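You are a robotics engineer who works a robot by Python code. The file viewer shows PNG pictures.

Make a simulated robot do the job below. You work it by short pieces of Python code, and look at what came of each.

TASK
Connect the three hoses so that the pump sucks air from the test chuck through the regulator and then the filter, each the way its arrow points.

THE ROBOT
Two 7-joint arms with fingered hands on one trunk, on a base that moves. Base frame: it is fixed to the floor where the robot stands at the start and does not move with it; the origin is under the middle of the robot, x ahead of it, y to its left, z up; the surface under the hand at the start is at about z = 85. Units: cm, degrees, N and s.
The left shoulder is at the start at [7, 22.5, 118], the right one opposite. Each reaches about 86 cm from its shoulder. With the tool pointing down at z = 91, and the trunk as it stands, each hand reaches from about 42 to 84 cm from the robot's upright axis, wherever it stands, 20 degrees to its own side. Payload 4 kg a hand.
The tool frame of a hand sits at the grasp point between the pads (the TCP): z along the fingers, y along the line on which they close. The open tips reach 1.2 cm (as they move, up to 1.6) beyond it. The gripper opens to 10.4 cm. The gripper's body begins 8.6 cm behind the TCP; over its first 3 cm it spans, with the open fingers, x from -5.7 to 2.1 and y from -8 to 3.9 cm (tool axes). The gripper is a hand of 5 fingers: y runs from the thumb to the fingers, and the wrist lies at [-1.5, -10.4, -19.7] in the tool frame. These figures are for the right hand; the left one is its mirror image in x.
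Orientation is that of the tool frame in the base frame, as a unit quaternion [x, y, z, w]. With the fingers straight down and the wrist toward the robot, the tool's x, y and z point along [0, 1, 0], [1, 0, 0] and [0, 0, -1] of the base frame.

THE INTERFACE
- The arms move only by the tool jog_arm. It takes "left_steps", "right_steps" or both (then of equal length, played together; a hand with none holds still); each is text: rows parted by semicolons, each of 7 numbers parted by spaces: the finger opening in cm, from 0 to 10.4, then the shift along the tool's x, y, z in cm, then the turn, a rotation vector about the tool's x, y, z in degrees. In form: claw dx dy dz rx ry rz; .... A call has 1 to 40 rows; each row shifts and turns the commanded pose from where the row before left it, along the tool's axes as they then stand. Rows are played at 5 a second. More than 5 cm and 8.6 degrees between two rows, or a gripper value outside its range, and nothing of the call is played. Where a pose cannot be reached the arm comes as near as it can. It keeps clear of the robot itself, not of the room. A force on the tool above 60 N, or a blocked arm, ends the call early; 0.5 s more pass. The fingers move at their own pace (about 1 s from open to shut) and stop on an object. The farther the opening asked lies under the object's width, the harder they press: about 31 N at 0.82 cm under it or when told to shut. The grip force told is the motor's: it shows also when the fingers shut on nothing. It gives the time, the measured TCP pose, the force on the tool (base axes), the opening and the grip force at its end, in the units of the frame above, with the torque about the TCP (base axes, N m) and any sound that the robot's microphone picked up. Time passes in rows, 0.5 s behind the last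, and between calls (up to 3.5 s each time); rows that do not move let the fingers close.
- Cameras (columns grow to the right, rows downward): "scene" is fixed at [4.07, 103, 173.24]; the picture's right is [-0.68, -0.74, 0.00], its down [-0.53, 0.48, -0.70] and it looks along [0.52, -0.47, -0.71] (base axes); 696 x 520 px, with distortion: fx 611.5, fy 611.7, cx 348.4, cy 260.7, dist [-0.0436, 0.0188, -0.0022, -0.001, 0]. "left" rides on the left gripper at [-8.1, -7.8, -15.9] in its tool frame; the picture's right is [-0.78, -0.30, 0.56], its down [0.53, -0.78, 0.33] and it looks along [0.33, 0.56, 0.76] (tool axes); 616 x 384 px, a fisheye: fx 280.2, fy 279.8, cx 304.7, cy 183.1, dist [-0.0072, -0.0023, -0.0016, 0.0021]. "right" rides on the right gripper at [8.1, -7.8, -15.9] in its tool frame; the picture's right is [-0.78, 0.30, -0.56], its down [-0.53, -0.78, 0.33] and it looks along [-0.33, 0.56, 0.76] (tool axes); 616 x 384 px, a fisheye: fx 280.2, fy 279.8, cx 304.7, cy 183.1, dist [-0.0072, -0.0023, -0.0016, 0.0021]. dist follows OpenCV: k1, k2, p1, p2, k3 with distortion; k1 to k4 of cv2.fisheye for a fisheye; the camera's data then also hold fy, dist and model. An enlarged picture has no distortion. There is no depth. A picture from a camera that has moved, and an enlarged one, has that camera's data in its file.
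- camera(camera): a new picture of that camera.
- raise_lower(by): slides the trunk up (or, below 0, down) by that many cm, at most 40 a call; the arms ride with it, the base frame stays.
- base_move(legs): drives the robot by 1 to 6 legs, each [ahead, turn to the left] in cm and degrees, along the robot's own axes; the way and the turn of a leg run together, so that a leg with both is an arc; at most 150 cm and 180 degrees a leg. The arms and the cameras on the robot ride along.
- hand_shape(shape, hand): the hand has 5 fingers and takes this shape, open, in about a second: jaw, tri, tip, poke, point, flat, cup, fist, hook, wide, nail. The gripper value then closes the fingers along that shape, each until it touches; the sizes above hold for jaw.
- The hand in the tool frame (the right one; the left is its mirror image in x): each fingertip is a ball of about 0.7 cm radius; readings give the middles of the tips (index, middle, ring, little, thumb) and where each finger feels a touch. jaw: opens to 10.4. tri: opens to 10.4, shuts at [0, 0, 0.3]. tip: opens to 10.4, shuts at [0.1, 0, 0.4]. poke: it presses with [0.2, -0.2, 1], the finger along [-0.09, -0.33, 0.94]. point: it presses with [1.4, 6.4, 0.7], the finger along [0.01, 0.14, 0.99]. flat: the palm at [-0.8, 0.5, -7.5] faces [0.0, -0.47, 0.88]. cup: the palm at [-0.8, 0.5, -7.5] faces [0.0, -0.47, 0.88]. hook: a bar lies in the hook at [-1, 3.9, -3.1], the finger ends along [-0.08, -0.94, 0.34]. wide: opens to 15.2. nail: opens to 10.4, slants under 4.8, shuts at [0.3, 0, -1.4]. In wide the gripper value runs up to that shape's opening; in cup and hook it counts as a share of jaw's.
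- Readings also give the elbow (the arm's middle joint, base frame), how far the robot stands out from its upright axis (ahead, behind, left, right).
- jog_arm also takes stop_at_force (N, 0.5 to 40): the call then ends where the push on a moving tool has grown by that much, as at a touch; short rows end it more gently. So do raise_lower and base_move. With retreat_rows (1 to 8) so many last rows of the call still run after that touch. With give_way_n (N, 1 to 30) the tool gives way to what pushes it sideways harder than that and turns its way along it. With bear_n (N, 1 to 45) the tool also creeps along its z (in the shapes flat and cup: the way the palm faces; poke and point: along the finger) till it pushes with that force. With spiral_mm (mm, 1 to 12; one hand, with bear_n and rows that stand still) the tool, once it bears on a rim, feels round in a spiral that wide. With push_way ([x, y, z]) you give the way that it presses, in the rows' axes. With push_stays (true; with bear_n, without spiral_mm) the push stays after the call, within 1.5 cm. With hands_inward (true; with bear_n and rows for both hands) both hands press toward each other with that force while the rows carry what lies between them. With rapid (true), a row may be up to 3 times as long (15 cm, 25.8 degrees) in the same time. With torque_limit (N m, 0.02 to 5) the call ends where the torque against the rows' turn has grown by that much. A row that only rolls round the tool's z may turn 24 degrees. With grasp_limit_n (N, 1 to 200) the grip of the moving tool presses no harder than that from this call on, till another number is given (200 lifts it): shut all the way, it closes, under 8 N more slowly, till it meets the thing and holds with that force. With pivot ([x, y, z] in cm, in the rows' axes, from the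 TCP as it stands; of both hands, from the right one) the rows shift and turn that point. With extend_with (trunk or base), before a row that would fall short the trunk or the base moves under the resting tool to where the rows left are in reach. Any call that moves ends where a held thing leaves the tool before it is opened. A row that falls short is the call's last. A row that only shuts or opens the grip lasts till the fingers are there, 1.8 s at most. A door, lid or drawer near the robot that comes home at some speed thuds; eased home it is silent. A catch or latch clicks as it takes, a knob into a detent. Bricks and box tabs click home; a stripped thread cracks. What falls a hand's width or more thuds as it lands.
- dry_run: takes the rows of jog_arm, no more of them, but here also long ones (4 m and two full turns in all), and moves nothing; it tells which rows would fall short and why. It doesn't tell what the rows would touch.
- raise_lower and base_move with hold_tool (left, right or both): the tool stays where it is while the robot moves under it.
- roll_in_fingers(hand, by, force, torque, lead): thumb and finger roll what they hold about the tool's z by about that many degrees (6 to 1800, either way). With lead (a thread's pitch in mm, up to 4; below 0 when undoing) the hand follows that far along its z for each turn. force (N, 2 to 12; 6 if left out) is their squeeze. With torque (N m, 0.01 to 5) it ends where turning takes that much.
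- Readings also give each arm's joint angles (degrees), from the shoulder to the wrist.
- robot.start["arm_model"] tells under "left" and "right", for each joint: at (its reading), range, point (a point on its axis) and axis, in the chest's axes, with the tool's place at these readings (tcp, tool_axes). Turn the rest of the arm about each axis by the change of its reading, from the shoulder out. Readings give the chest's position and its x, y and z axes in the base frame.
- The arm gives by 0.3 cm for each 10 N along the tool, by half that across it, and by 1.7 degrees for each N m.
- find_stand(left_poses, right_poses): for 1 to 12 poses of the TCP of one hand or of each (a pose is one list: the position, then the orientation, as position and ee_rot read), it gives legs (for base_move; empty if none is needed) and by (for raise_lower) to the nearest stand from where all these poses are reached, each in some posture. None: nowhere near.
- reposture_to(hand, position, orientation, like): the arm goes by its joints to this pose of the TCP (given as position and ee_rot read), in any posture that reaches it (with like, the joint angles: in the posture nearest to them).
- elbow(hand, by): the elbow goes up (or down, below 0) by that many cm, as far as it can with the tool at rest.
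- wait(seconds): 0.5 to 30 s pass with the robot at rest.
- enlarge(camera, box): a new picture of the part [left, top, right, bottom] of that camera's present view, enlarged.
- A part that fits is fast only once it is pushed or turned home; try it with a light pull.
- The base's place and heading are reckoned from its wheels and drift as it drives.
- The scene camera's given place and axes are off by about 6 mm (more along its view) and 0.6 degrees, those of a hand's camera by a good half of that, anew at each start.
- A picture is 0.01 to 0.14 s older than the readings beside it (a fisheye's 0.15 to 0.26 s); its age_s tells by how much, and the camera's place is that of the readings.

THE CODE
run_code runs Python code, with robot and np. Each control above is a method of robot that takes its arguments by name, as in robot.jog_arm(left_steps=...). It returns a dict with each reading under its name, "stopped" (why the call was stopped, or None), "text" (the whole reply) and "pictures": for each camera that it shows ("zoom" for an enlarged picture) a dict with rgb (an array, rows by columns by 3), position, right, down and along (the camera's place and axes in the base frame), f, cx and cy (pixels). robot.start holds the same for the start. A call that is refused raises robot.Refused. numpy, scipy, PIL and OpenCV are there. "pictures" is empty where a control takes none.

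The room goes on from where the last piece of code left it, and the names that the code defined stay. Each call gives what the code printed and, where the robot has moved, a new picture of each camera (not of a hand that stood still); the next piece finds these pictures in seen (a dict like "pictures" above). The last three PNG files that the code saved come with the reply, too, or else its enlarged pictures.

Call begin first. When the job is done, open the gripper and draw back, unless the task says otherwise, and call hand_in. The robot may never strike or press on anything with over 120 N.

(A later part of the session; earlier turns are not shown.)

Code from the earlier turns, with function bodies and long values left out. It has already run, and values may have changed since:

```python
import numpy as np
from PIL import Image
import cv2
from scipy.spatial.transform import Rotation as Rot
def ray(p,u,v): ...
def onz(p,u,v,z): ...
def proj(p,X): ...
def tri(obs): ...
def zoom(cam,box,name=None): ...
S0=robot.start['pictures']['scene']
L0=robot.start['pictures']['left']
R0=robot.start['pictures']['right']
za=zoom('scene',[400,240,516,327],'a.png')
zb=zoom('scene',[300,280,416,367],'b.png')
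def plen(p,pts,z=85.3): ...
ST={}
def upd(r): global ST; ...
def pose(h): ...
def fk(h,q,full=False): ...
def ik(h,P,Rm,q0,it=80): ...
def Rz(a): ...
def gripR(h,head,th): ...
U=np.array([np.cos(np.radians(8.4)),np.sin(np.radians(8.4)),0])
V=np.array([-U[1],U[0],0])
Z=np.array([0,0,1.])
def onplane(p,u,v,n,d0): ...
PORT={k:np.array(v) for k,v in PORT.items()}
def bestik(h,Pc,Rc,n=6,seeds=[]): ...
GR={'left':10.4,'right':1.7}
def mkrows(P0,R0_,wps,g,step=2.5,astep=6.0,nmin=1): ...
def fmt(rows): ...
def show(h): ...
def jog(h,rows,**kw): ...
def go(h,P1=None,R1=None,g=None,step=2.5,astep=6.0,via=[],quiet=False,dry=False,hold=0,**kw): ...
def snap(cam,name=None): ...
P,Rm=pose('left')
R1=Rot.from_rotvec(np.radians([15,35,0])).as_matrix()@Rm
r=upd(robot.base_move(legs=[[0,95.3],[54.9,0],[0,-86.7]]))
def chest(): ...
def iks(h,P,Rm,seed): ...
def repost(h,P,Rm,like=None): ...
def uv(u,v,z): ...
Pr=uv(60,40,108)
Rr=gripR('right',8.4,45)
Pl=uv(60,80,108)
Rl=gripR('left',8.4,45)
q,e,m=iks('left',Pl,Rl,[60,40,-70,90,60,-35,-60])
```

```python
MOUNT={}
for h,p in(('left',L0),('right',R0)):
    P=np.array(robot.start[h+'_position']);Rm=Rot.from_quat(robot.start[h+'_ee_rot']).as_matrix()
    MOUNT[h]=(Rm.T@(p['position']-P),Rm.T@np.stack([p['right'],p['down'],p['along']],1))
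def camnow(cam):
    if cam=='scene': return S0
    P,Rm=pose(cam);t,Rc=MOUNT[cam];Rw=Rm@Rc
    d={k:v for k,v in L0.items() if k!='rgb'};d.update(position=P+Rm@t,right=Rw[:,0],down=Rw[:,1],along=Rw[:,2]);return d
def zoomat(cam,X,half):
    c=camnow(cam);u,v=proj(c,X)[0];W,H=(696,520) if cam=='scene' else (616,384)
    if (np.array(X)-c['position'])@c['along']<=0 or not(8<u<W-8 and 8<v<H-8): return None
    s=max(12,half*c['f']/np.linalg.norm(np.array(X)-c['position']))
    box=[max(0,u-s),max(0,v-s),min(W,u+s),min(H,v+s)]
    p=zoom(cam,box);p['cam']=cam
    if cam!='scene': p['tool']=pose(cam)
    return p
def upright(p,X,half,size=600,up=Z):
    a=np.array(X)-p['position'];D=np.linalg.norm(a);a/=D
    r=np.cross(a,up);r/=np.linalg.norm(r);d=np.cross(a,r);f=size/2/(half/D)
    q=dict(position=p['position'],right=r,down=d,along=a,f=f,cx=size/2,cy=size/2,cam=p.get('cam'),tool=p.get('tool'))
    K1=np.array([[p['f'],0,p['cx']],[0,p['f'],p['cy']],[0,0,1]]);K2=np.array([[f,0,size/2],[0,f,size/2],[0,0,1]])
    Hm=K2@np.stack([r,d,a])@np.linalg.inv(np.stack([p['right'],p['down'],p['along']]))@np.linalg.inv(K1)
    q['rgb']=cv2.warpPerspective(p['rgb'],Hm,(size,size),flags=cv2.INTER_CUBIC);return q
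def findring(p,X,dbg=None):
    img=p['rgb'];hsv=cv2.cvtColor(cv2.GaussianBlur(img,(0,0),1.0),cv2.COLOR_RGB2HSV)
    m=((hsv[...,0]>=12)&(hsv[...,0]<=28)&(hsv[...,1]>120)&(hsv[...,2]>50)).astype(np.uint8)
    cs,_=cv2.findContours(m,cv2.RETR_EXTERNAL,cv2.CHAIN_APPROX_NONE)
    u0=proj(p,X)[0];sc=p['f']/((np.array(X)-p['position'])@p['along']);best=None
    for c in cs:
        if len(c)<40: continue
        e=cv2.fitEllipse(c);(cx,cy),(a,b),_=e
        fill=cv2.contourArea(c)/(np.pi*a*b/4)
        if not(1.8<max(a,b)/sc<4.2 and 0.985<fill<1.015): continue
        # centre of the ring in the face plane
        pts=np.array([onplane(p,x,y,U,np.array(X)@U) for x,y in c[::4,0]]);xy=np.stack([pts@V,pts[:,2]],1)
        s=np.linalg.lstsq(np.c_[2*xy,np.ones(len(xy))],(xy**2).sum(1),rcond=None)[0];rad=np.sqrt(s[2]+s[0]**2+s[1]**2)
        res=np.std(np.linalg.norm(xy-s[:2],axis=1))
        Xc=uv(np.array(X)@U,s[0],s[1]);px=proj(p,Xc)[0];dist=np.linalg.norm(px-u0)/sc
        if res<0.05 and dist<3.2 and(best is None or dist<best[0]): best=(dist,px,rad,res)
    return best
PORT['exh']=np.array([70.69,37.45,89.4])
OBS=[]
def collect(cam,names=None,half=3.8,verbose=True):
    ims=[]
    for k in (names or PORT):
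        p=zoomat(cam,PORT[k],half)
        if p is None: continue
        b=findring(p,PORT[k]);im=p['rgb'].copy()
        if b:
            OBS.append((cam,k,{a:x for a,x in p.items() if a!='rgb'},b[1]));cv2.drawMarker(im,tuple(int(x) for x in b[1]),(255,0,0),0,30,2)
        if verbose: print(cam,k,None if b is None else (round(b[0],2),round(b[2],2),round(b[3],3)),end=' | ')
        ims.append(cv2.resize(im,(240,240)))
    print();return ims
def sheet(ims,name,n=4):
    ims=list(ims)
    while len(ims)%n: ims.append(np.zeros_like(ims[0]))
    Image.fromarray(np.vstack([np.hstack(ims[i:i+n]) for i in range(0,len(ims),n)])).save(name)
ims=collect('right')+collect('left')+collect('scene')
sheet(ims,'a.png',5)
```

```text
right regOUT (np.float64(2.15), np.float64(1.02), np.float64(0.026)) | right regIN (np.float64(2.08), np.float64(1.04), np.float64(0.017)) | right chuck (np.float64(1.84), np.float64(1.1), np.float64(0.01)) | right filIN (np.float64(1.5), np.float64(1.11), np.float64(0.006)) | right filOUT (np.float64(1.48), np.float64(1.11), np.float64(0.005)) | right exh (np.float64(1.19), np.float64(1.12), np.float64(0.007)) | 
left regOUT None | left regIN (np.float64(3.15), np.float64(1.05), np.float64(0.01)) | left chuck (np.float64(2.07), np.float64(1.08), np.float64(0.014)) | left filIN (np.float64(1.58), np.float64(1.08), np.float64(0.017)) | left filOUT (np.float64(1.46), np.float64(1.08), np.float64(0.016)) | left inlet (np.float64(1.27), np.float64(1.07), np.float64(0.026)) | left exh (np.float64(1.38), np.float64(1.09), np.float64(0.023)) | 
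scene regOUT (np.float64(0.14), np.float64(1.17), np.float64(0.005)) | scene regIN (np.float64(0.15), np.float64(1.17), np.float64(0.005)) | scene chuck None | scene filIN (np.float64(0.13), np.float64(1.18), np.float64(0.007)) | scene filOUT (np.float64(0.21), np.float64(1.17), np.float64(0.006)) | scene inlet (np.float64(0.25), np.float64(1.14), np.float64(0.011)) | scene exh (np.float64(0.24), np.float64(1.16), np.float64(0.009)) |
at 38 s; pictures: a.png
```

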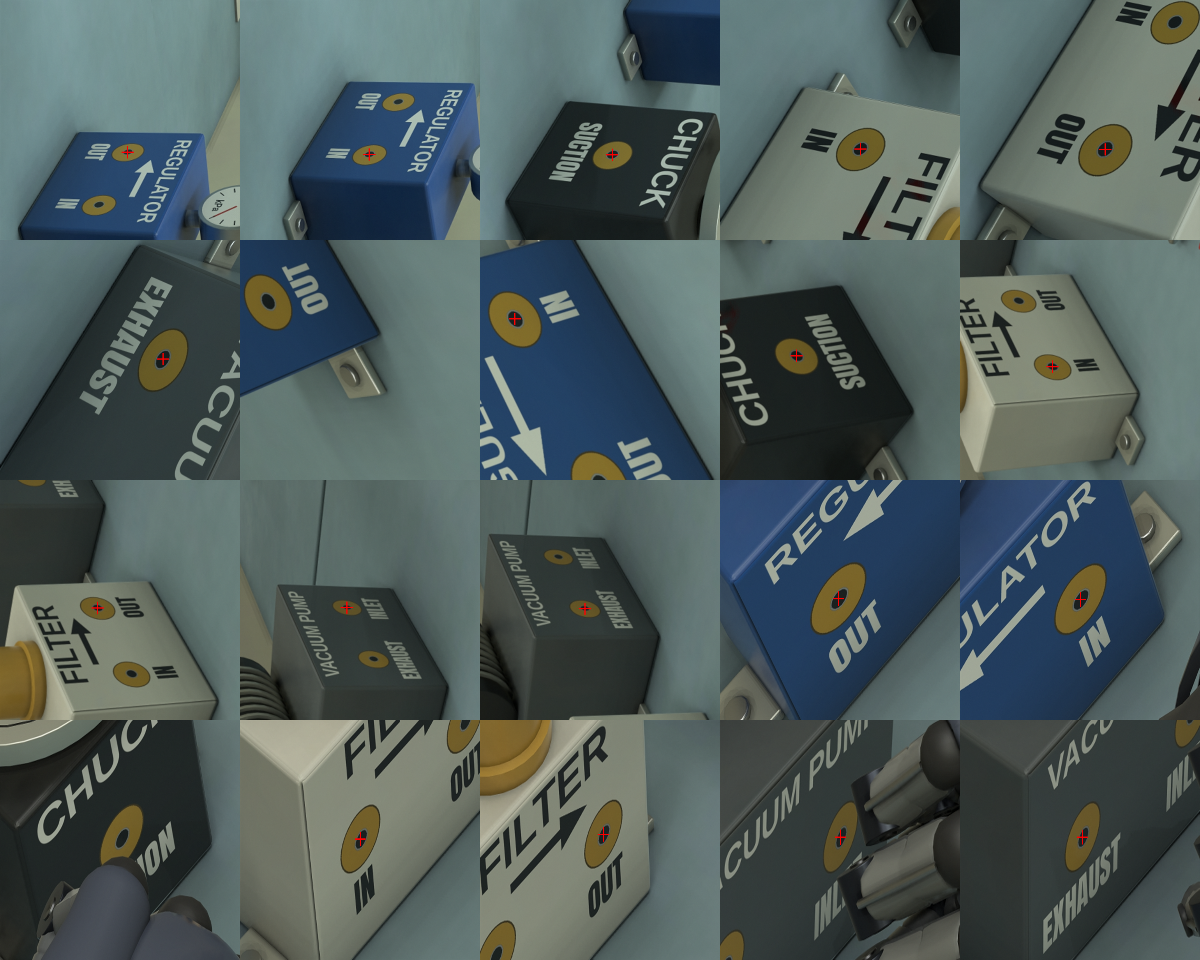

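```python
def retri():
    for k in PORT:
        o=[(p,*px) for c,n,p,px in OBS if n==k and c!='scene']
        if len(o)>=2:
            X,res=tri(o);print(k,X,round(X@U,2),round(X@V,2),res);PORT[k]=X
retri()
PORT['regOUT']=PORT['regIN']+6.5*V
views=[((62,32,100),8.4,45),((62,50,99),20,30),((60,28,104),-25,40),((64,44,97),8.4,50)]
viewsL=[((62,88,99),8.4,45),((62,76,99),-5,30),((60,86,104),35,40),((62,78,97),8.4,50)]
for (a,hd,th),(b,hd2,th2) in zip(views,viewsL):
    go('right',uv(*a),gripR('right',hd,th),hold=2);go('left',uv(*b),gripR('left',hd2,th2),hold=2)
    upd(robot.wait(seconds=0.5))
    collect('right',verbose=False);collect('left',verbose=False)
retri()
```

```text
regIN [63.83 91.8  90.86] 76.55 81.49 [0.39, 0.39]
chuck [66.32 75.79 90.55] 76.68 65.29 [0.31, 0.31]
filIN [68.71 59.46 90.34] 76.66 48.78 [0.21, 0.21]
filOUT [69.63 52.93 90.29] 76.61 42.19 [0.18, 0.18]
exh [71.74 37.25 90.21] 76.41 26.37 [0.09, 0.09]
right P [ 56.6   40.69 100.07] q [59.4, 63.1, -58.6, 114.9, 81.6, -43.2, -61.6] F [0.8, -0.5, -0.5] w 2.69 gf 0.0 stop None
  err [-0.06 -0.02  0.07] 0.14
left P [48.49 96.07 99.07] q [39.7, 84.4, -43.6, 105.4, 118.7, -39.7, -101.0] F [-0.1, 0.2, -0.4] w 2.71 gf 0.1 stop None
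  err [ 0.01 -0.04  0.07] 0.34


right P [53.93 58.5  99.1 ] q [70.3, 33.1, -66.5, 101.0, 82.2, -59.2, -52.8] F [-0.1, -0.9, -0.3] w 2.69 gf 0.1 stop None
  err [-0.1  -0.02  0.1 ] 0.47
left P [50.33 84.35 99.11] q [59.7, 63.1, -51.7, 100.7, 106.4, -65.4, -82.7] F [-0.3, 1.5, -0.5] w 2.71 gf 0.0 stop None
  err [0.1  0.11 0.11] 0.12


right P [ 55.16  36.24 103.77] q [66.9, 63.5, -59.0, 126.3, 52.4, -65.0, -9.0] F [0.1, -0.1, 0.0] w 2.69 gf 0.1 stop None
  err [-0.11 -0.22 -0.23] 0.44
left P [ 46.69  93.7  103.7 ] q [54.9, 85.2, -49.6, 123.3, 72.4, -46.3, -31.2] F [-0.3, 0.3, 0.6] w 2.71 gf 0.0 stop None
  err [-0.1  -0.14 -0.3 ] 0.11


right P [56.94 52.75 97.14] q [63.8, 45.9, -70.6, 114.0, 51.4, -41.3, -37.3] F [0.0, -0.6, -0.3] w 2.69 gf 0.1 stop None
  err [ 0.05 -0.13  0.14] 0.32
left P [49.94 86.24 97.13] q [47.1, 77.2, -55.4, 117.6, 86.4, -28.1, -72.4] F [-0.4, 0.5, -0.3] w 2.71 gf 0.0 stop None
  err [-0.    0.02  0.13] 0.59


regOUT [63.18 99.2  90.03] 77.0 88.91 [0.15, 0.12, 0.19, 0.17, 0.03, 0.17, 0.32]
regIN [64.14 92.6  90.13] 76.98 82.24 [0.12, 1.14, 0.24, 0.44, 0.11, 0.27, 0.1, 0.26]
chuck [66.75 76.32 89.96] 77.18 65.75 [0.15, 0.93, 0.23, 0.36, 0.19, 0.08, 0.29, 0.09, 0.14]
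filIN [69.25 59.83 89.83] 77.25 49.07 [0.13, 0.81, 0.19, 0.38, 0.34, 0.45, 0.35, 0.08, 0.13]
filOUT [70.17 53.16 89.81] 77.19 42.33 [0.12, 0.69, 0.17, 0.5, 0.33, 0.43, 0.09, 0.28]
inlet [73.75 29.63 89.69] 77.29 18.54 [0.83, 0.18, 0.48, 0.17, 0.32, 0.31]
exh [72.58 37.31 89.71] 77.26 26.3 [0.19, 0.78, 0.17, 0.48, 0.16, 0.31, 0.29]
at 56 s; pictures: scene, right, left, 107_zoom.png, 108_zoom.png, 109_zoom.png
```

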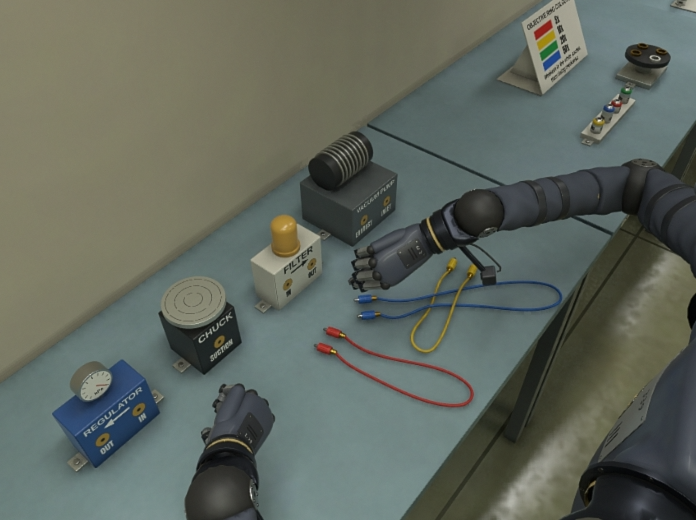

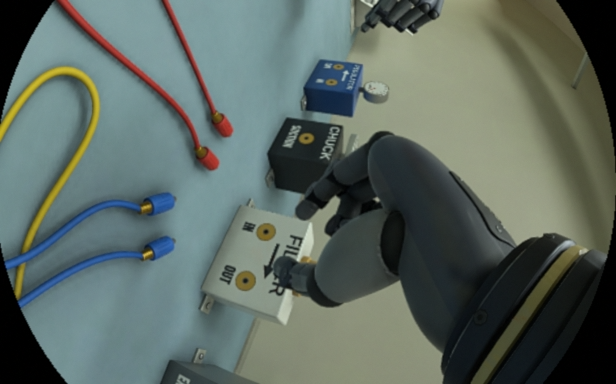

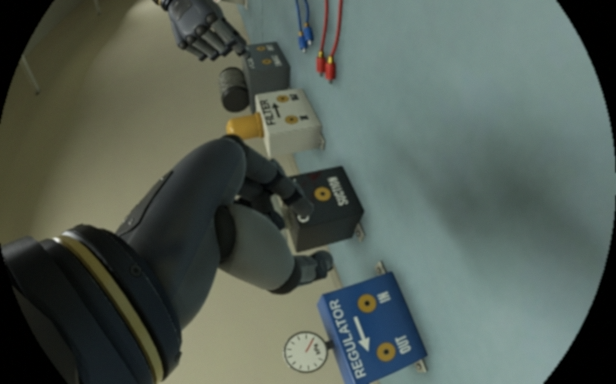

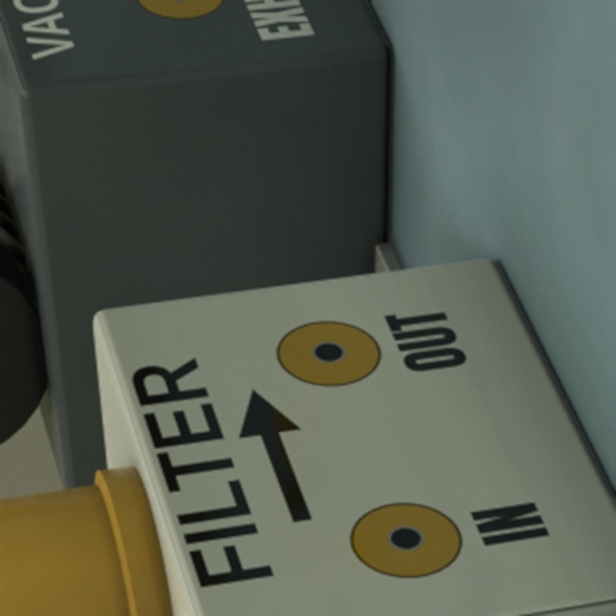

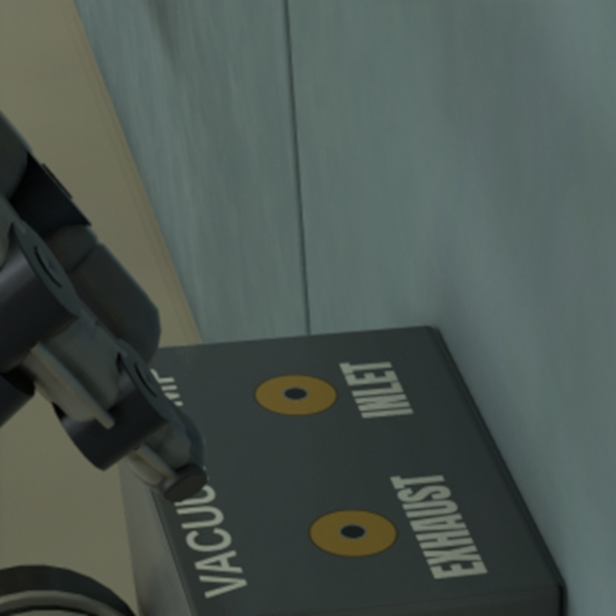

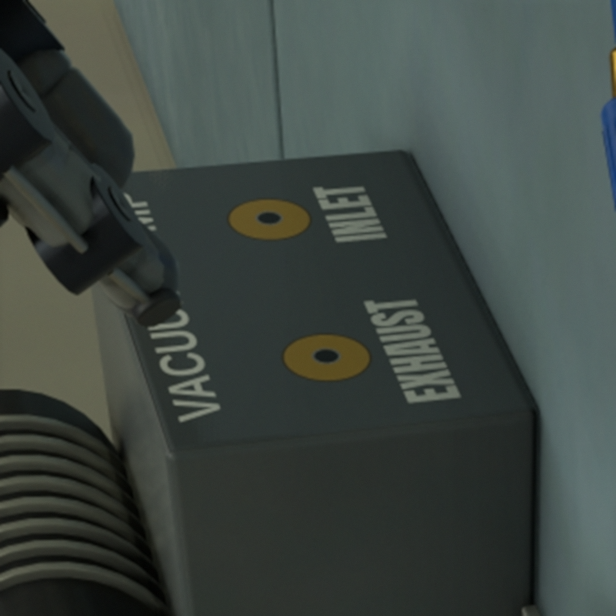

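```python
from scipy.optimize import least_squares
first=[i for i,o in enumerate(OBS) if o[0]=='left'][:6]
OBS=[o for i,o in enumerate(OBS) if i not in first]
collect('scene',verbose=False)
CAL={c:np.zeros(6) for c in('left','right','scene')}
def fix(p,x=None):
    if p.get('fixed'): return p
    x=CAL[p['cam']] if x is None else x
    Rw=np.stack([p['right'],p['down'],p['along']],1);q=dict(p)
    q['position']=p['position']+Rw@x[:3];Rw=Rw@Rot.from_rotvec(np.radians(x[3:])).as_matrix()
    q['right'],q['down'],q['along']=Rw.T;q['fixed']=True;return q
names=list(PORT)
def bundle():
    def f(x):
        cal=dict(left=x[:6],right=x[6:12],scene=x[12:18]);X=x[18:].reshape(-1,3);r=[]
        for c,n,p,px in OBS:
            q=fix(p,cal[c]);d=X[names.index(n)]-q['position']
            pr=np.array([d@q['right'],d@q['down']])/(d@q['along']);ob=(px-[q['cx'],q['cy']])/q['f']
            r+=list((pr-ob)/0.002)
        r+=list(x[0:3]/.3)+list(x[3:6]/.35)+list(x[6:9]/.3)+list(x[9:12]/.35)+list(x[12:15]/3)+list(x[15:18]/2)
        r+=list((X[:,2]-X[:,2].mean())/0.1)
        return np.array(r)
    x0=np.r_[CAL['left'],CAL['right'],CAL['scene'],np.concatenate([PORT[n] for n in names])]
    s=least_squares(f,x0,loss='soft_l1');x=s.x
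    CAL.update(left=x[:6],right=x[6:12],scene=x[12:18]);print(CAL)
    for n,X in zip(names,x[18:].reshape(-1,3)): PORT[n]=X;print(n,X,round(X@U,2),round(X@V,2))
    r=s.fun[:2*len(OBS)].reshape(-1,2)*2
    for c in CAL: print(c,'mrad',np.round([np.linalg.norm(e) for e,o in zip(r,OBS) if o[0]==c],1))
    C=np.linalg.inv(s.jac.T@s.jac);print('sd',np.sqrt(np.diag(C))[:24])
bundle()
```

```text
{'left': array([-0.17,  0.08, -0.59,  0.33,  0.11,  0.23]), 'right': array([ 0.11, -0.15,  0.6 , -0.41, -0.18, -0.01]), 'scene': array([-0.52, -0.71,  2.31,  0.15, -0.19,  0.83])}
regOUT [63.82 99.35 89.78] 77.65 88.96
regIN [64.71 92.8  89.81] 77.58 82.35
chuck [66.91 76.2  89.83] 77.33 65.6
filIN [69.13 59.66 89.84] 77.1 48.92
filOUT [70.03 53.11 89.83] 77.04 42.31
inlet [73.18 29.85 89.82] 76.76 18.84
exh [72.18 37.41 89.82] 76.87 26.46
left mrad [3.  1.6 2.  2.  1.7 1.5 1.1 1.4 1.7 1.7 1.9 2.5 2.5 0.7 1.2 2.2 2.9 1.5 0.8 0.9 0.6 1.2]
right mrad [2.2 1.8 2.3 3.1 3.5 3.4 2.3 2.9 2.5 2.  1.3 0.5 1.3 2.  2.1 1.8 3.  3.  2.8 1.7 2.3 4.1 3.5 3.4 3.2 3.4]
scene mrad [0.2 0.2 0.1 0.1 0.1 0.1 0.2 0.3 0.1 0.1 0.1 0.1 0.2]
sd [0.22 0.19 0.13 0.2  0.2  0.15 0.2  0.17 0.11 0.19 0.21 0.16 1.89 2.06 0.51 0.98 0.92 0.76 0.19 0.15 0.18 0.16 0.14 0.18]
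at 56 s; pictures: 115_zoom.png, 116_zoom.png, 117_zoom.png
```

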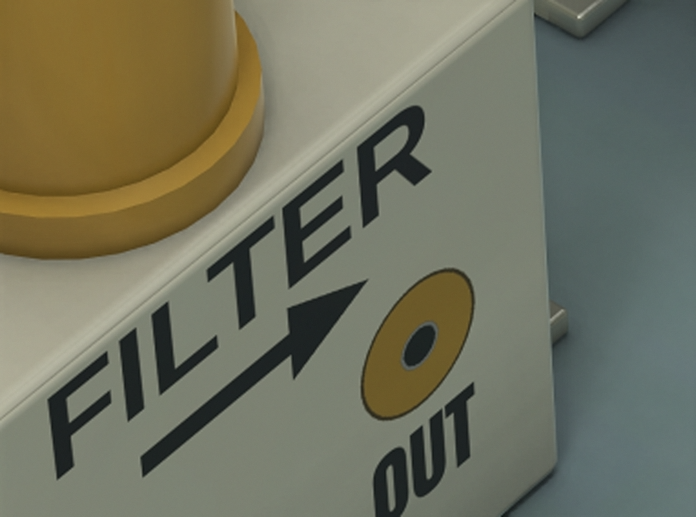

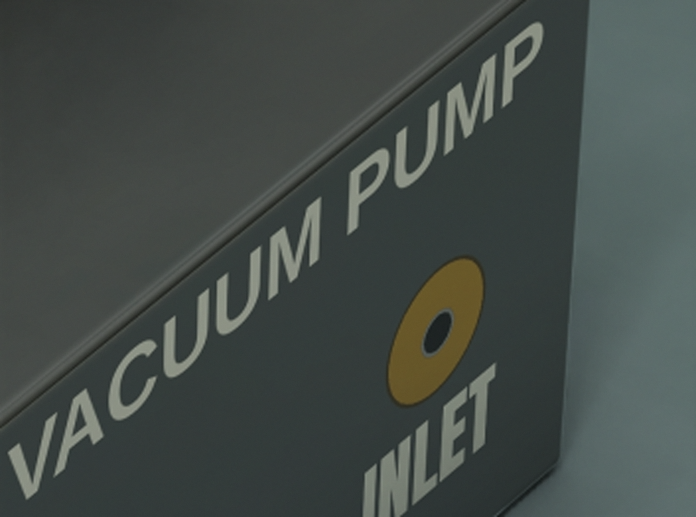

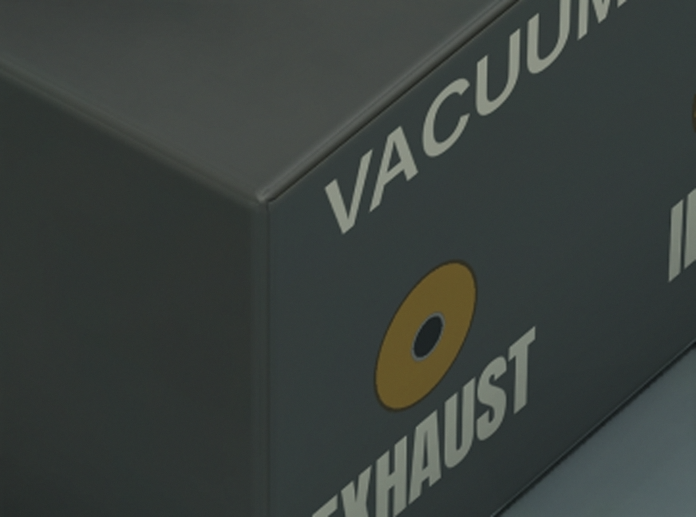

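```python
HD=7.7
U=np.array([np.cos(np.radians(HD)),np.sin(np.radians(HD)),0]);V=np.array([-U[1],U[0],0])
def hv(hd,el=0): 
    return np.array([np.cos(np.radians(hd))*np.cos(np.radians(el)),np.sin(np.radians(hd))*np.cos(np.radians(el)),np.sin(np.radians(el))])
def look(cam,X,half=3.0,size=600):
    p=zoomat(cam,X,half*1.45+(1.0 if cam=='scene' else 0.3))
    if p is None: return None
    return upright(fix(p),X,half,size)
# plug model: c = middle of the barrel, a = axis toward the pin
PB,PR,PPIN,PF=1.22,0.82,2.2,2.25
def circ(c,a,r,n=36):
    e1=np.cross(a,Z);e1/=np.linalg.norm(e1);e2=np.cross(a,e1);t=np.linspace(0,2*np.pi,n)
    return c+r*(np.outer(np.cos(t),e1)+np.outer(np.sin(t),e2))
def draw(q,plugs=[],pts=[],grid=True):
    im=q['rgb'].copy()
    for c,a in plugs:
        for s,r in((PB,PR),(-PB,PR),(PPIN-0.25,0.25),(-PF,0.36)):
            cv2.polylines(im,[np.round(proj(q,circ(c+s*a,a,r))).astype(np.int32)],True,(0,255,0),1,cv2.LINE_AA)
        cv2.drawMarker(im,tuple(int(x) for x in proj(q,c+PPIN*a)[0]),(0,255,0),0,10,1)
    for X in pts: cv2.drawMarker(im,tuple(int(x) for x in proj(q,X)[0]),(255,0,255),0,14,1)
    return im
def tips(h):
    P,Rm=pose(h);t=np.array(ST[h+'_fingertips']);return [P+Rm@t[0],P+Rm@t[4]]
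zb['cam']='scene';za['cam']='scene'
PL={}
for n,(p,a,b) in dict(blue1=(zb,(323,119),(458,104)),blue2=(zb,(340,215),(479,201)),red1=(zb,(141,290),(274,335)),red2=(zb,(85,385),(221,431)),y1=(za,(328,105),(289,187)),y2=(za,(447,142),(411,224))).items():
    A=onz(fix(p),*a,85.82);B=onz(fix(p),*b,85.82);PL[n]=((A+B)/2,(A-B)/np.linalg.norm(A-B));print(n,PL[n],np.linalg.norm(A-B))
c,a=PL['red2']
go('right',uv(56,44,97),gripR('right',20,45),hold=2)
go('left',c+[0,0,6],gripR('left',25,45),via=[(c+[-2,8,11],gripR('left',20,45))],hold=2)
upd(robot.wait(seconds=0.5))
Q={k:look(k,c,3.5) for k in('left','right','scene')}
for k,q in Q.items(): Image.fromarray(draw(q,[PL['red2'],PL['red1']],tips('left'))).save(k+'.png')
```

```text
blue1 (array([59.37, 49.4 , 85.82]), array([0.58, 0.82, 0.  ])) 4.300860918096818
blue2 (array([56.15, 51.7 , 85.82]), array([0.59, 0.81, 0.  ])) 4.312626348768756
red1 (array([57.44, 58.92, 85.82]), array([0.92, 0.4 , 0.  ])) 4.374439058783545
red2 (array([55.93, 62.43, 85.82]), array([0.91, 0.41, 0.  ])) 4.372674314859118
y1 (array([54.04, 30.94, 85.82]), array([ 0.38, -0.93,  0.  ])) 4.147009560652522
y2 (array([50.22, 29.39, 85.82]), array([ 0.38, -0.93,  0.  ])) 4.063504368332835
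right P [49.35 51.21 97.06] q [65.3, 55.0, -72.8, 123.4, 69.7, -39.2, -50.9] F [0.5, -0.5, -0.2] w 2.69 gf 0.0 stop None
  err [-0.25  0.1   0.06] 0.36
left P [55.87 62.49 91.71] q [50.5, 27.6, -63.6, 110.6, 21.1, -64.2, -13.2] F [0.0, 1.2, 0.1] w 2.71 gf 0.2 stop None
  err [-0.06  0.06 -0.11] 0.51
at 61 s; pictures: scene, right, left, left.png, right.png, scene.png
```

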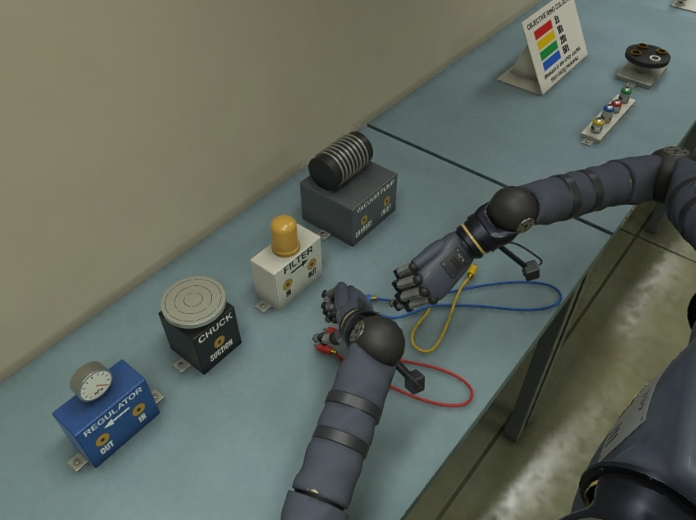

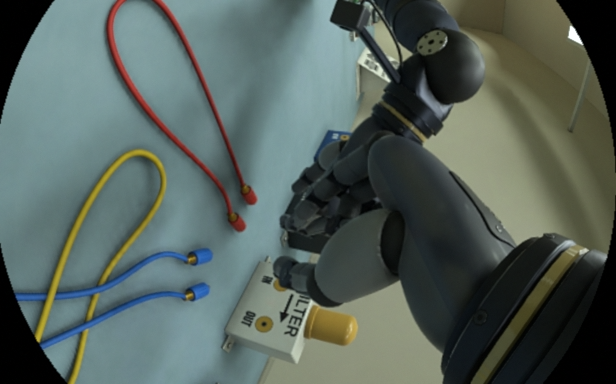

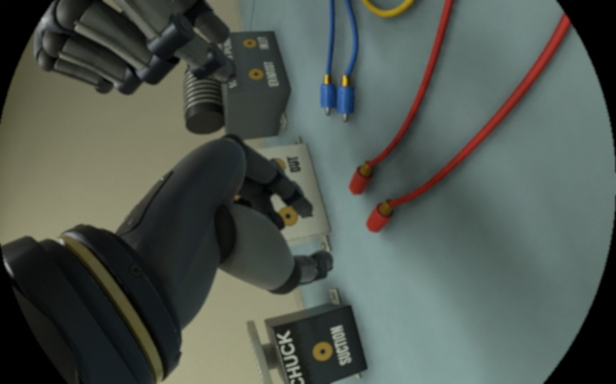

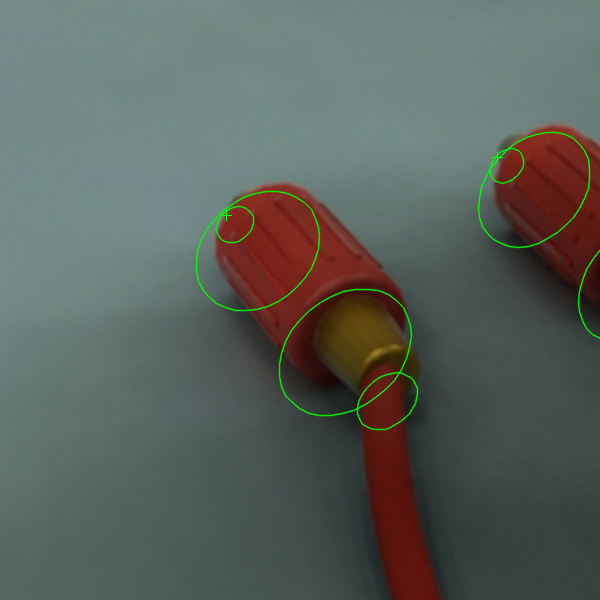

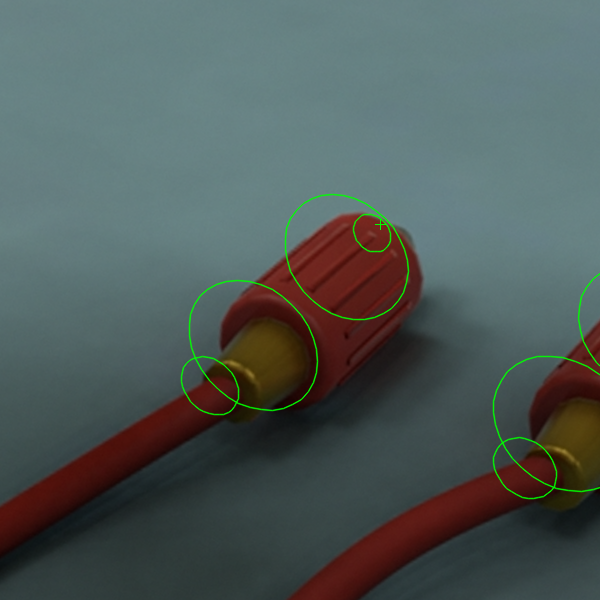

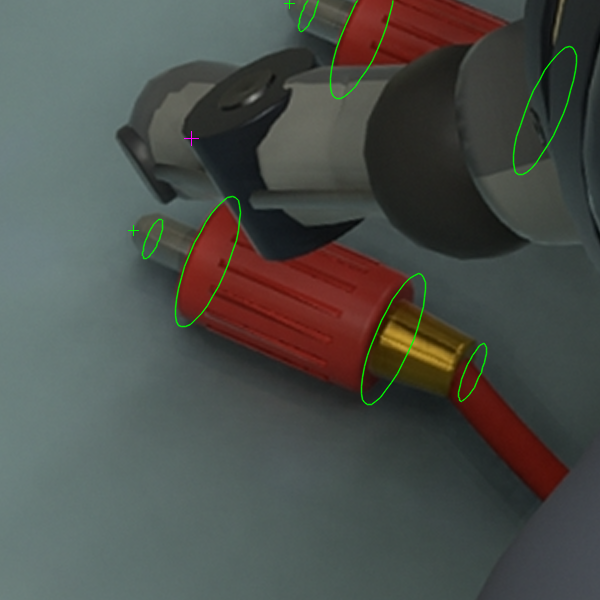

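```python
DIM=dict(R=0.80,B=1.22,bev=0.15)
def colmask(img,col):
    hsv=cv2.cvtColor(cv2.GaussianBlur(img,(0,0),1.2),cv2.COLOR_RGB2HSV).astype(int);H,S_,Vv=hsv[...,0],hsv[...,1],hsv[...,2]
    if col=='red': m=((H<9)|(H>170))&(S_>115)&(Vv>25)
    elif col=='blue': m=(H>100)&(H<120)&(S_>150)&(Vv>35)
    else: m=(H>17)&(H<35)&(S_>140)&(Vv>35)
    gold=(H>=9)&(H<32)&(S_>120)&(Vv>25)
    return m,gold
def rays(q,px):
    d=np.outer((px[:,0]-q['cx'])/q['f'],q['right'])+np.outer((px[:,1]-q['cy'])/q['f'],q['down'])+q['along']
    return d/np.linalg.norm(d,axis=1)[:,None]
def sdfmin(o,D,c,a,dim=None):
    dim=dim or DIM
    t=((c-o)@D.T)[:,None]+np.linspace(-2.6,2.6,131)[None]
    X=o+D[:,None]*t[...,None]-c;s=X@a;r=np.linalg.norm(X-s[...,None]*a,axis=2)
    b=dim['bev'];q1=r-dim['R']+b;q2=np.abs(s)-dim['B']+b
    d1=np.minimum(np.maximum(q1,q2),0)+np.hypot(np.maximum(q1,0),np.maximum(q2,0))-b
    rf=0.5+(s+dim['B'])*0.13
    d2=np.maximum(r-rf,np.abs(s+dim['B']+0.4)-0.6)
    return np.minimum(d1,d2).min(1)
def contour(q,c,a,col,tol=0.6):
    m,gold=colmask(q['rgb'],col);sc=q['f']/np.linalg.norm(c-q['position'])
    m=(m|gold).astype(np.uint8);m=cv2.morphologyEx(m,cv2.MORPH_CLOSE,np.ones((5,5),np.uint8))
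    cs,_=cv2.findContours(m,cv2.RETR_EXTERNAL,cv2.CHAIN_APPROX_NONE)
    px=np.vstack([k[::5,0] for k in cs if len(k)>60]).astype(float)
    px=px[(px.min(1)>3)&(px.max(1)<q['rgb'].shape[0]-4)]
    return px[np.abs(sdfmin(q['position'],rays(q,px),c,a))<tol]
def fitplug(Qs,c,a,col,zfix=None,dims=False,pts=[],sd=1.0,sda=15):
    hd=np.degrees(np.arctan2(a[1],a[0]));el=np.degrees(np.arcsin(a[2]));x=np.r_[c,hd,el];x0=x.copy()
    if dims: x=np.r_[x,DIM['R'],DIM['B'],DIM['bev']]
    for tol,fs in((0.7,0.2),(0.35,0.08),(0.2,0.04)):
        PX=[contour(q,x[:3],hv(*x[3:5]),col,tol) for q in Qs];Ds=[rays(q,p) for q,p in zip(Qs,PX)]
        def f(x):
            dim=dict(R=x[5],B=x[6],bev=x[7]) if dims else None
            r=[sdfmin(q['position'],D,x[:3],hv(*x[3:5]),dim) for q,D in zip(Qs,Ds)]
            return np.concatenate(r)
        def g(x):
            r=f(x);r=np.sign(r)*fs*np.sqrt(np.log1p((r/fs)**2))
            ex=[(x[:3]-x0[:3])/sd*0.05,(x[3:5]-x0[3:5])/sda*0.05]
            if zfix is not None: ex.append([(x[2]-zfix)*5,x[4]*0.1])
            for q,s,u,v in pts:
                X=x[:3]+s*hv(*x[3:5]);ex.append((proj(q,X)[0]-[u,v])/q['f']*np.linalg.norm(X-q['position'])*3)
            return np.concatenate([r]+[np.array(e,float) for e in ex])
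        x=least_squares(g,x,diff_step=None,x_scale=np.r_[1,1,1,30,30,[1]*(len(x)-5)]).x
    r=f(x);print('fit',x,'n',len(r),'med',round(float(np.median(np.abs(r))),3))
    for q,p in zip(Qs,PX): q['px']=p
    return x[:3],hv(*x[3:5])
def draw2(q,plugs=[],pts=[]):
    im=draw(q,plugs,pts)
    for u,v in q.get('px',[]): cv2.circle(im,(int(u),int(v)),1,(255,255,0),-1)
    return im
c,a=PL['red2']
fitplug([Q['left'],Q['right'],Q['scene']],c,a,'red',dims=True)
c2,a2=fitplug([Q['left'],Q['right']],c,a,'red',dims=True)
c2,a2=fitplug([Q['left'],Q['right']],c,a,'red')
sheet([draw2(Q[k],[(c2,a2)]) for k in Q],'a.png',3)
```

```text
fit [56.18 62.34 85.61 22.45  0.21  0.75  1.15 -0.41] n 356 med 0.028
fit [56.47 62.33 85.73 22.01 -0.36  0.75  1.54  0.54] n 219 med 0.017
fit [56.3  62.3  85.74 21.53  2.17] n 240 med 0.058
at 61 s; pictures: a.png
```

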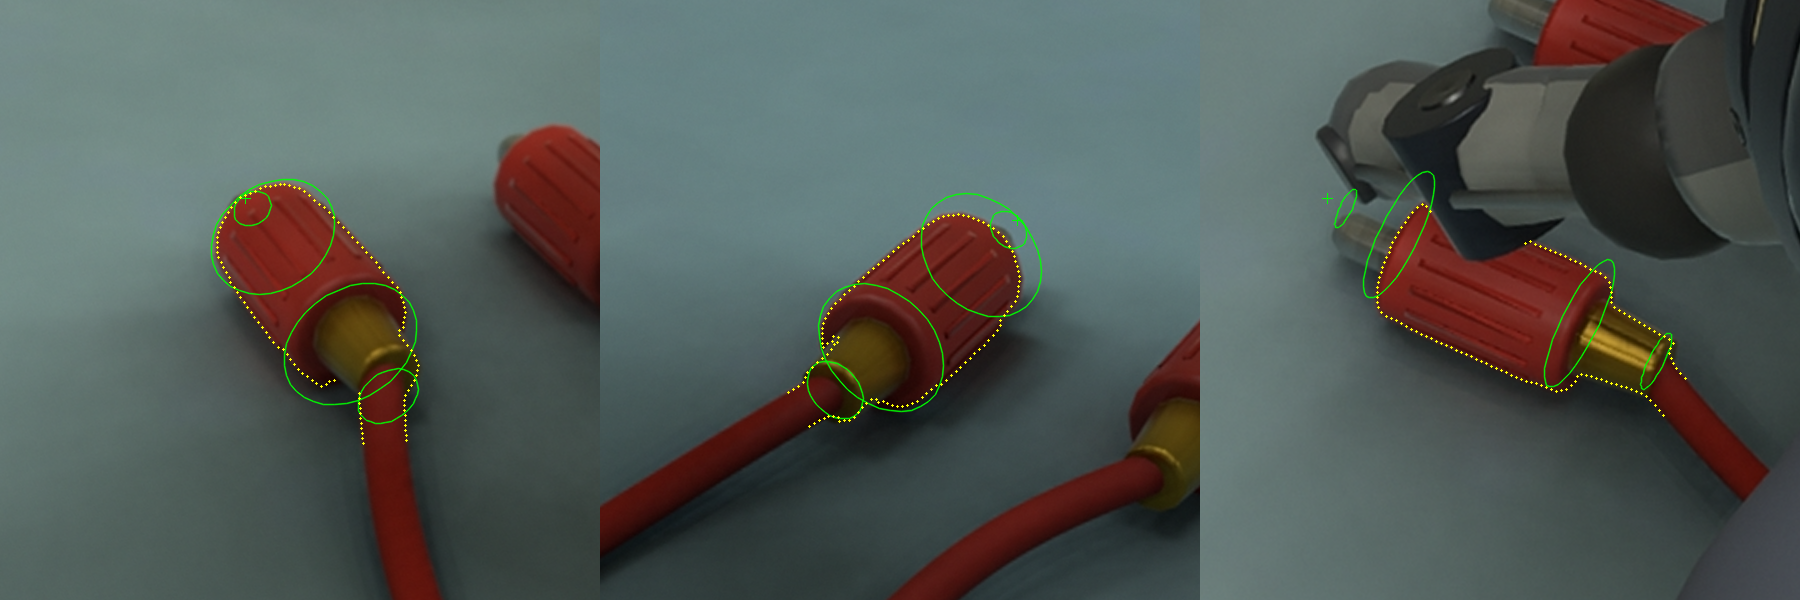

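```python
DIM.update(R=0.75,B=1.2,bev=0.12);PR=0.75;PB=1.2;PPIN=2.2;PF=2.2
c,a=fitplug([Q['left'],Q['right']],c2,a2,'red');PL['red2']=(c,a)
def heading(a): return float(np.degrees(np.arctan2(a[1],a[0])))
TIPMID={'left':np.array([0.0,-0.03,0.34]),'right':np.array([0.05,-0.04,0.34])}
def graspose(h,c,a,th=50,back=0.25,dz=0.08):
    Rg=gripR(h,heading(a),th);X=c-back*a+[0,0,dz];return X-Rg@TIPMID[h],Rg
Pg,Rg=graspose('left',c,a)
go('left',Pg+[0,0,2.0],Rg,g=2.9,step=1.0,hold=2)
upd(robot.wait(seconds=0.5));print(ST['left_fingertips'])
Q={k:look(k,c+[0,0,1],4) for k in('left','right','scene')}
sheet([draw2(Q[k],[(c,a)],tips('left')) for k in Q],'a.png',3)
```

```text
fit [56.3  62.29 85.75 22.62  2.18] n 243 med 0.045
left P [55.81 62.09 88.12] q [45.3, 27.8, -66.5, 109.0, 10.4, -57.8, -12.8] F [-1.0, -1.1, -0.5] w 2.71 gf 0.0 stop None
  err [-0.03  0.03  0.08] 0.3
[[0.07, 2.12, 0.44], [0.94, -0.37, -4.64], [2.51, -0.8, -5.52], [3.54, -0.82, -6.07], [-0.02, -2.24, 0.29]]
at 63 s; pictures: scene, left, a.png
```

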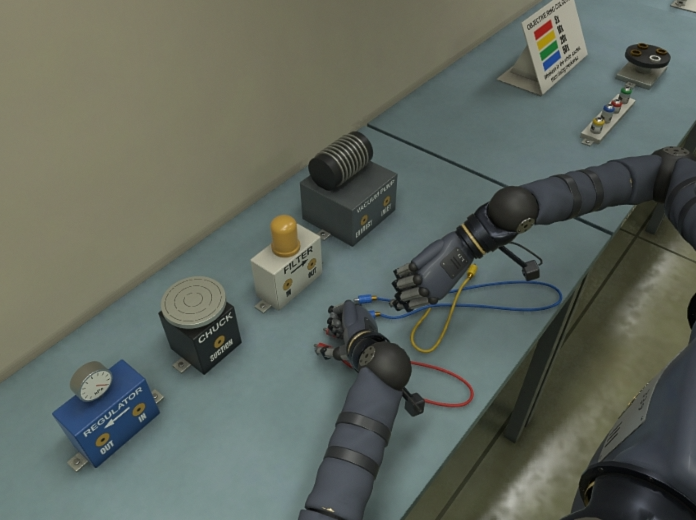

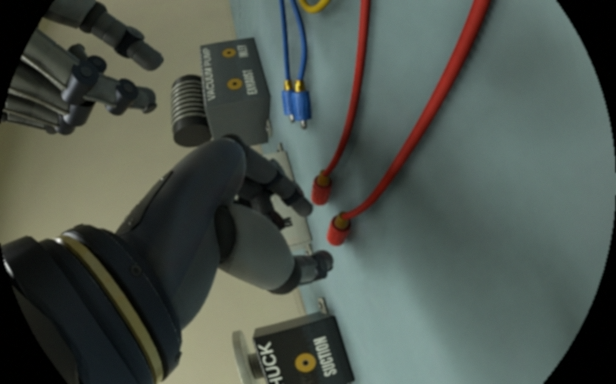

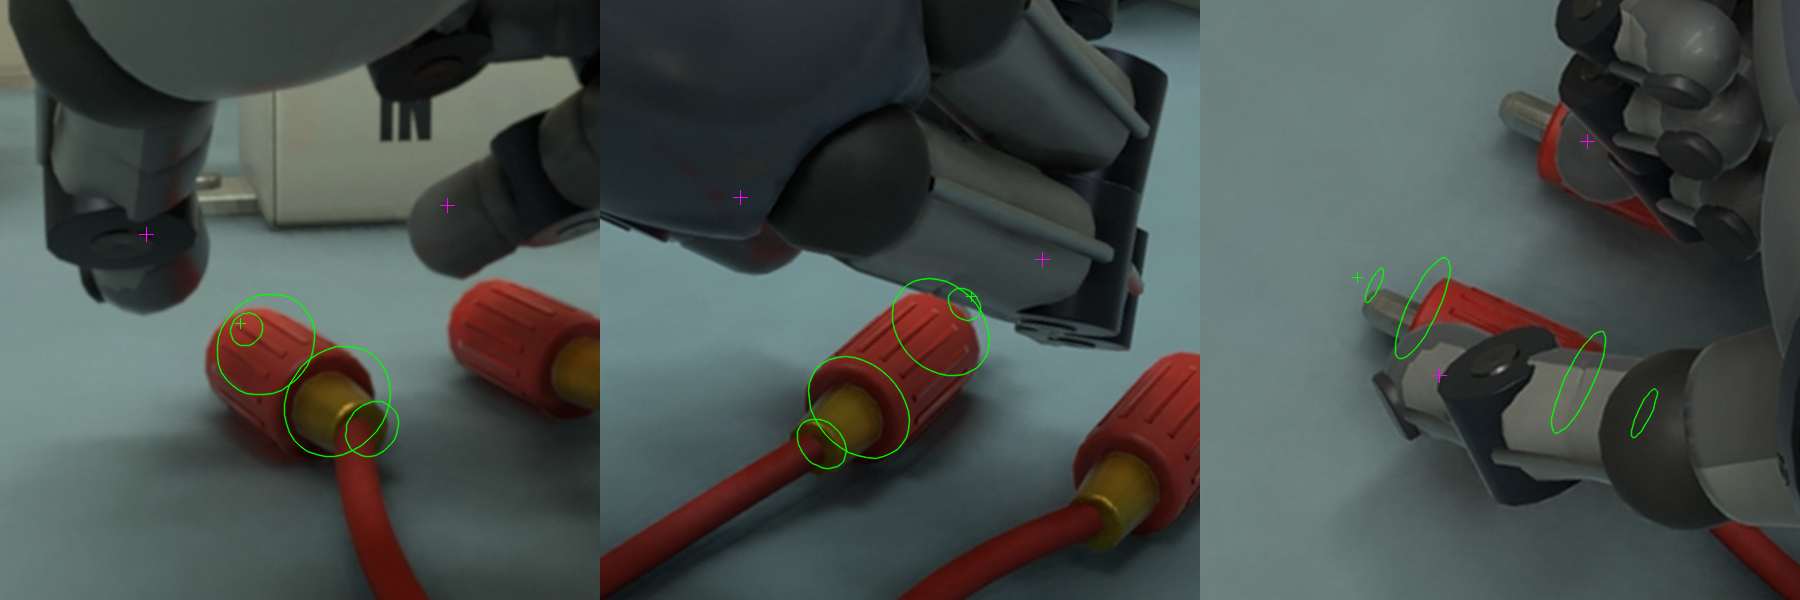

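```python
cL,aL=fitplug([Q['left']],c,a,'red',zfix=85.75)
cL2,aL2=fitplug([Q['left']],c,a,'red',zfix=85.65)
cS,aS=fitplug([Q['left'],Q['right']],c,a,'red')
c=np.array([56.15,62.38,85.75]);a=hv(23)
side=np.cross(Z,a)
Pg,Rg=graspose('left',c+0.2*side,a)
go('left',Pg+[0,0,1.6],Rg,g=2.4,step=1.0,hold=2)
r=go('left',Pg+[0,0,0.1],Rg,step=0.25,stop_at_force=3)
print(r['text'])
upd(robot.wait(seconds=0.5));print(ST['left_fingertips'])
Q={k:look(k,c,4) for k in('left','right','scene')}
sheet([draw2(Q[k],[(c,a)],tips('left')) for k in Q],'a.png',3)
```

```text
fit [55.79 62.47 85.75 21.05 -0.02] n 105 med 0.033
fit [56.14 62.47 85.65 22.01 -0.01] n 105 med 0.026
fit [56.35 62.45 85.54 22.44  0.76] n 211 med 0.037
left P [55.59 62.33 87.5 ] q [44.6, 28.4, -66.5, 109.2, 10.0, -57.2, -12.6] F [0.3, 0.2, -0.4] w 2.4 gf 0.1 stop None
  err [-0.02 -0.01 -0.15] 0.19
left P [55.56 62.24 86.08] q [43.4, 28.1, -66.9, 107.7, 8.4, -55.4, -12.3] F [0.0, -1.0, -0.2] w 2.46 gf 0.1 stop None
  err [-0.05 -0.1  -0.07] 0.19
time: 65.0
left_position: [55.56, 62.24, 86.08]
left_ee_rot: [0.888, 0.179, 0.414, -0.084]
left_contact_force: [0.0, -1.0, -0.2]
left_torque: [0.03, 0.02, -0.01]
left_gripper_width: 2.46
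left_grip_force: 0.1
left_shape: tip
left_fingertips: [[0.02, 1.92, 0.42], [0.94, -0.37, -4.64], [2.43, -0.71, -5.52], [3.64, -0.78, -6.21], [0.02, -2.03, 0.32]]
left_joint angles: [43.4, 28.1, -66.9, 107.7, 8.4, -55.4, -12.3]
left_elbow: [22.69, 92.71, 96.55]
right_position: [49.38, 51.21, 97.03]
right_ee_rot: [-0.159, 0.909, 0.068, 0.379]
right_contact_force: [0.0, -0.2, -0.3]
right_torque: [-0.01, 0.02, -0.01]
right_gripper_width: 2.69
right_grip_force: 0.0
right_shape: tip
right_fingertips: [[0.08, 2.08, 0.38], [-1.0, -0.44, -4.71], [-2.46, -0.73, -5.52], [-3.67, -0.82, -6.23], [0.01, -2.3, 0.25]]
right_joint angles: [65.3, 55.0, -72.8, 123.3, 69.7, -39.2, -50.9]
right_elbow: [29.49, 8.35, 109.6]
left joints allow a turn about the tool's z of: [90.0, -90.0]
trunk travel left (down, up): [-67.5, 26.5]
robot x, y, heading: [-1.58, 53.53, 6.1]
stands out: [59.7, 27.0, 43.6, 55.4]
chest position: [-1.46, 53.65, 117.93]
chest axes: [[0.9943, 0.1068, -0.0002], [-0.1068, 0.9943, 0.0], [0.0002, 0.0, 1.0]]
[[0.02, 1.92, 0.42], [0.94, -0.37, -4.64], [2.43, -0.71, -5.52], [3.64, -0.78, -6.21], [0.02, -2.03, 0.32]]
at 66 s; pictures: scene, left, a.png
```

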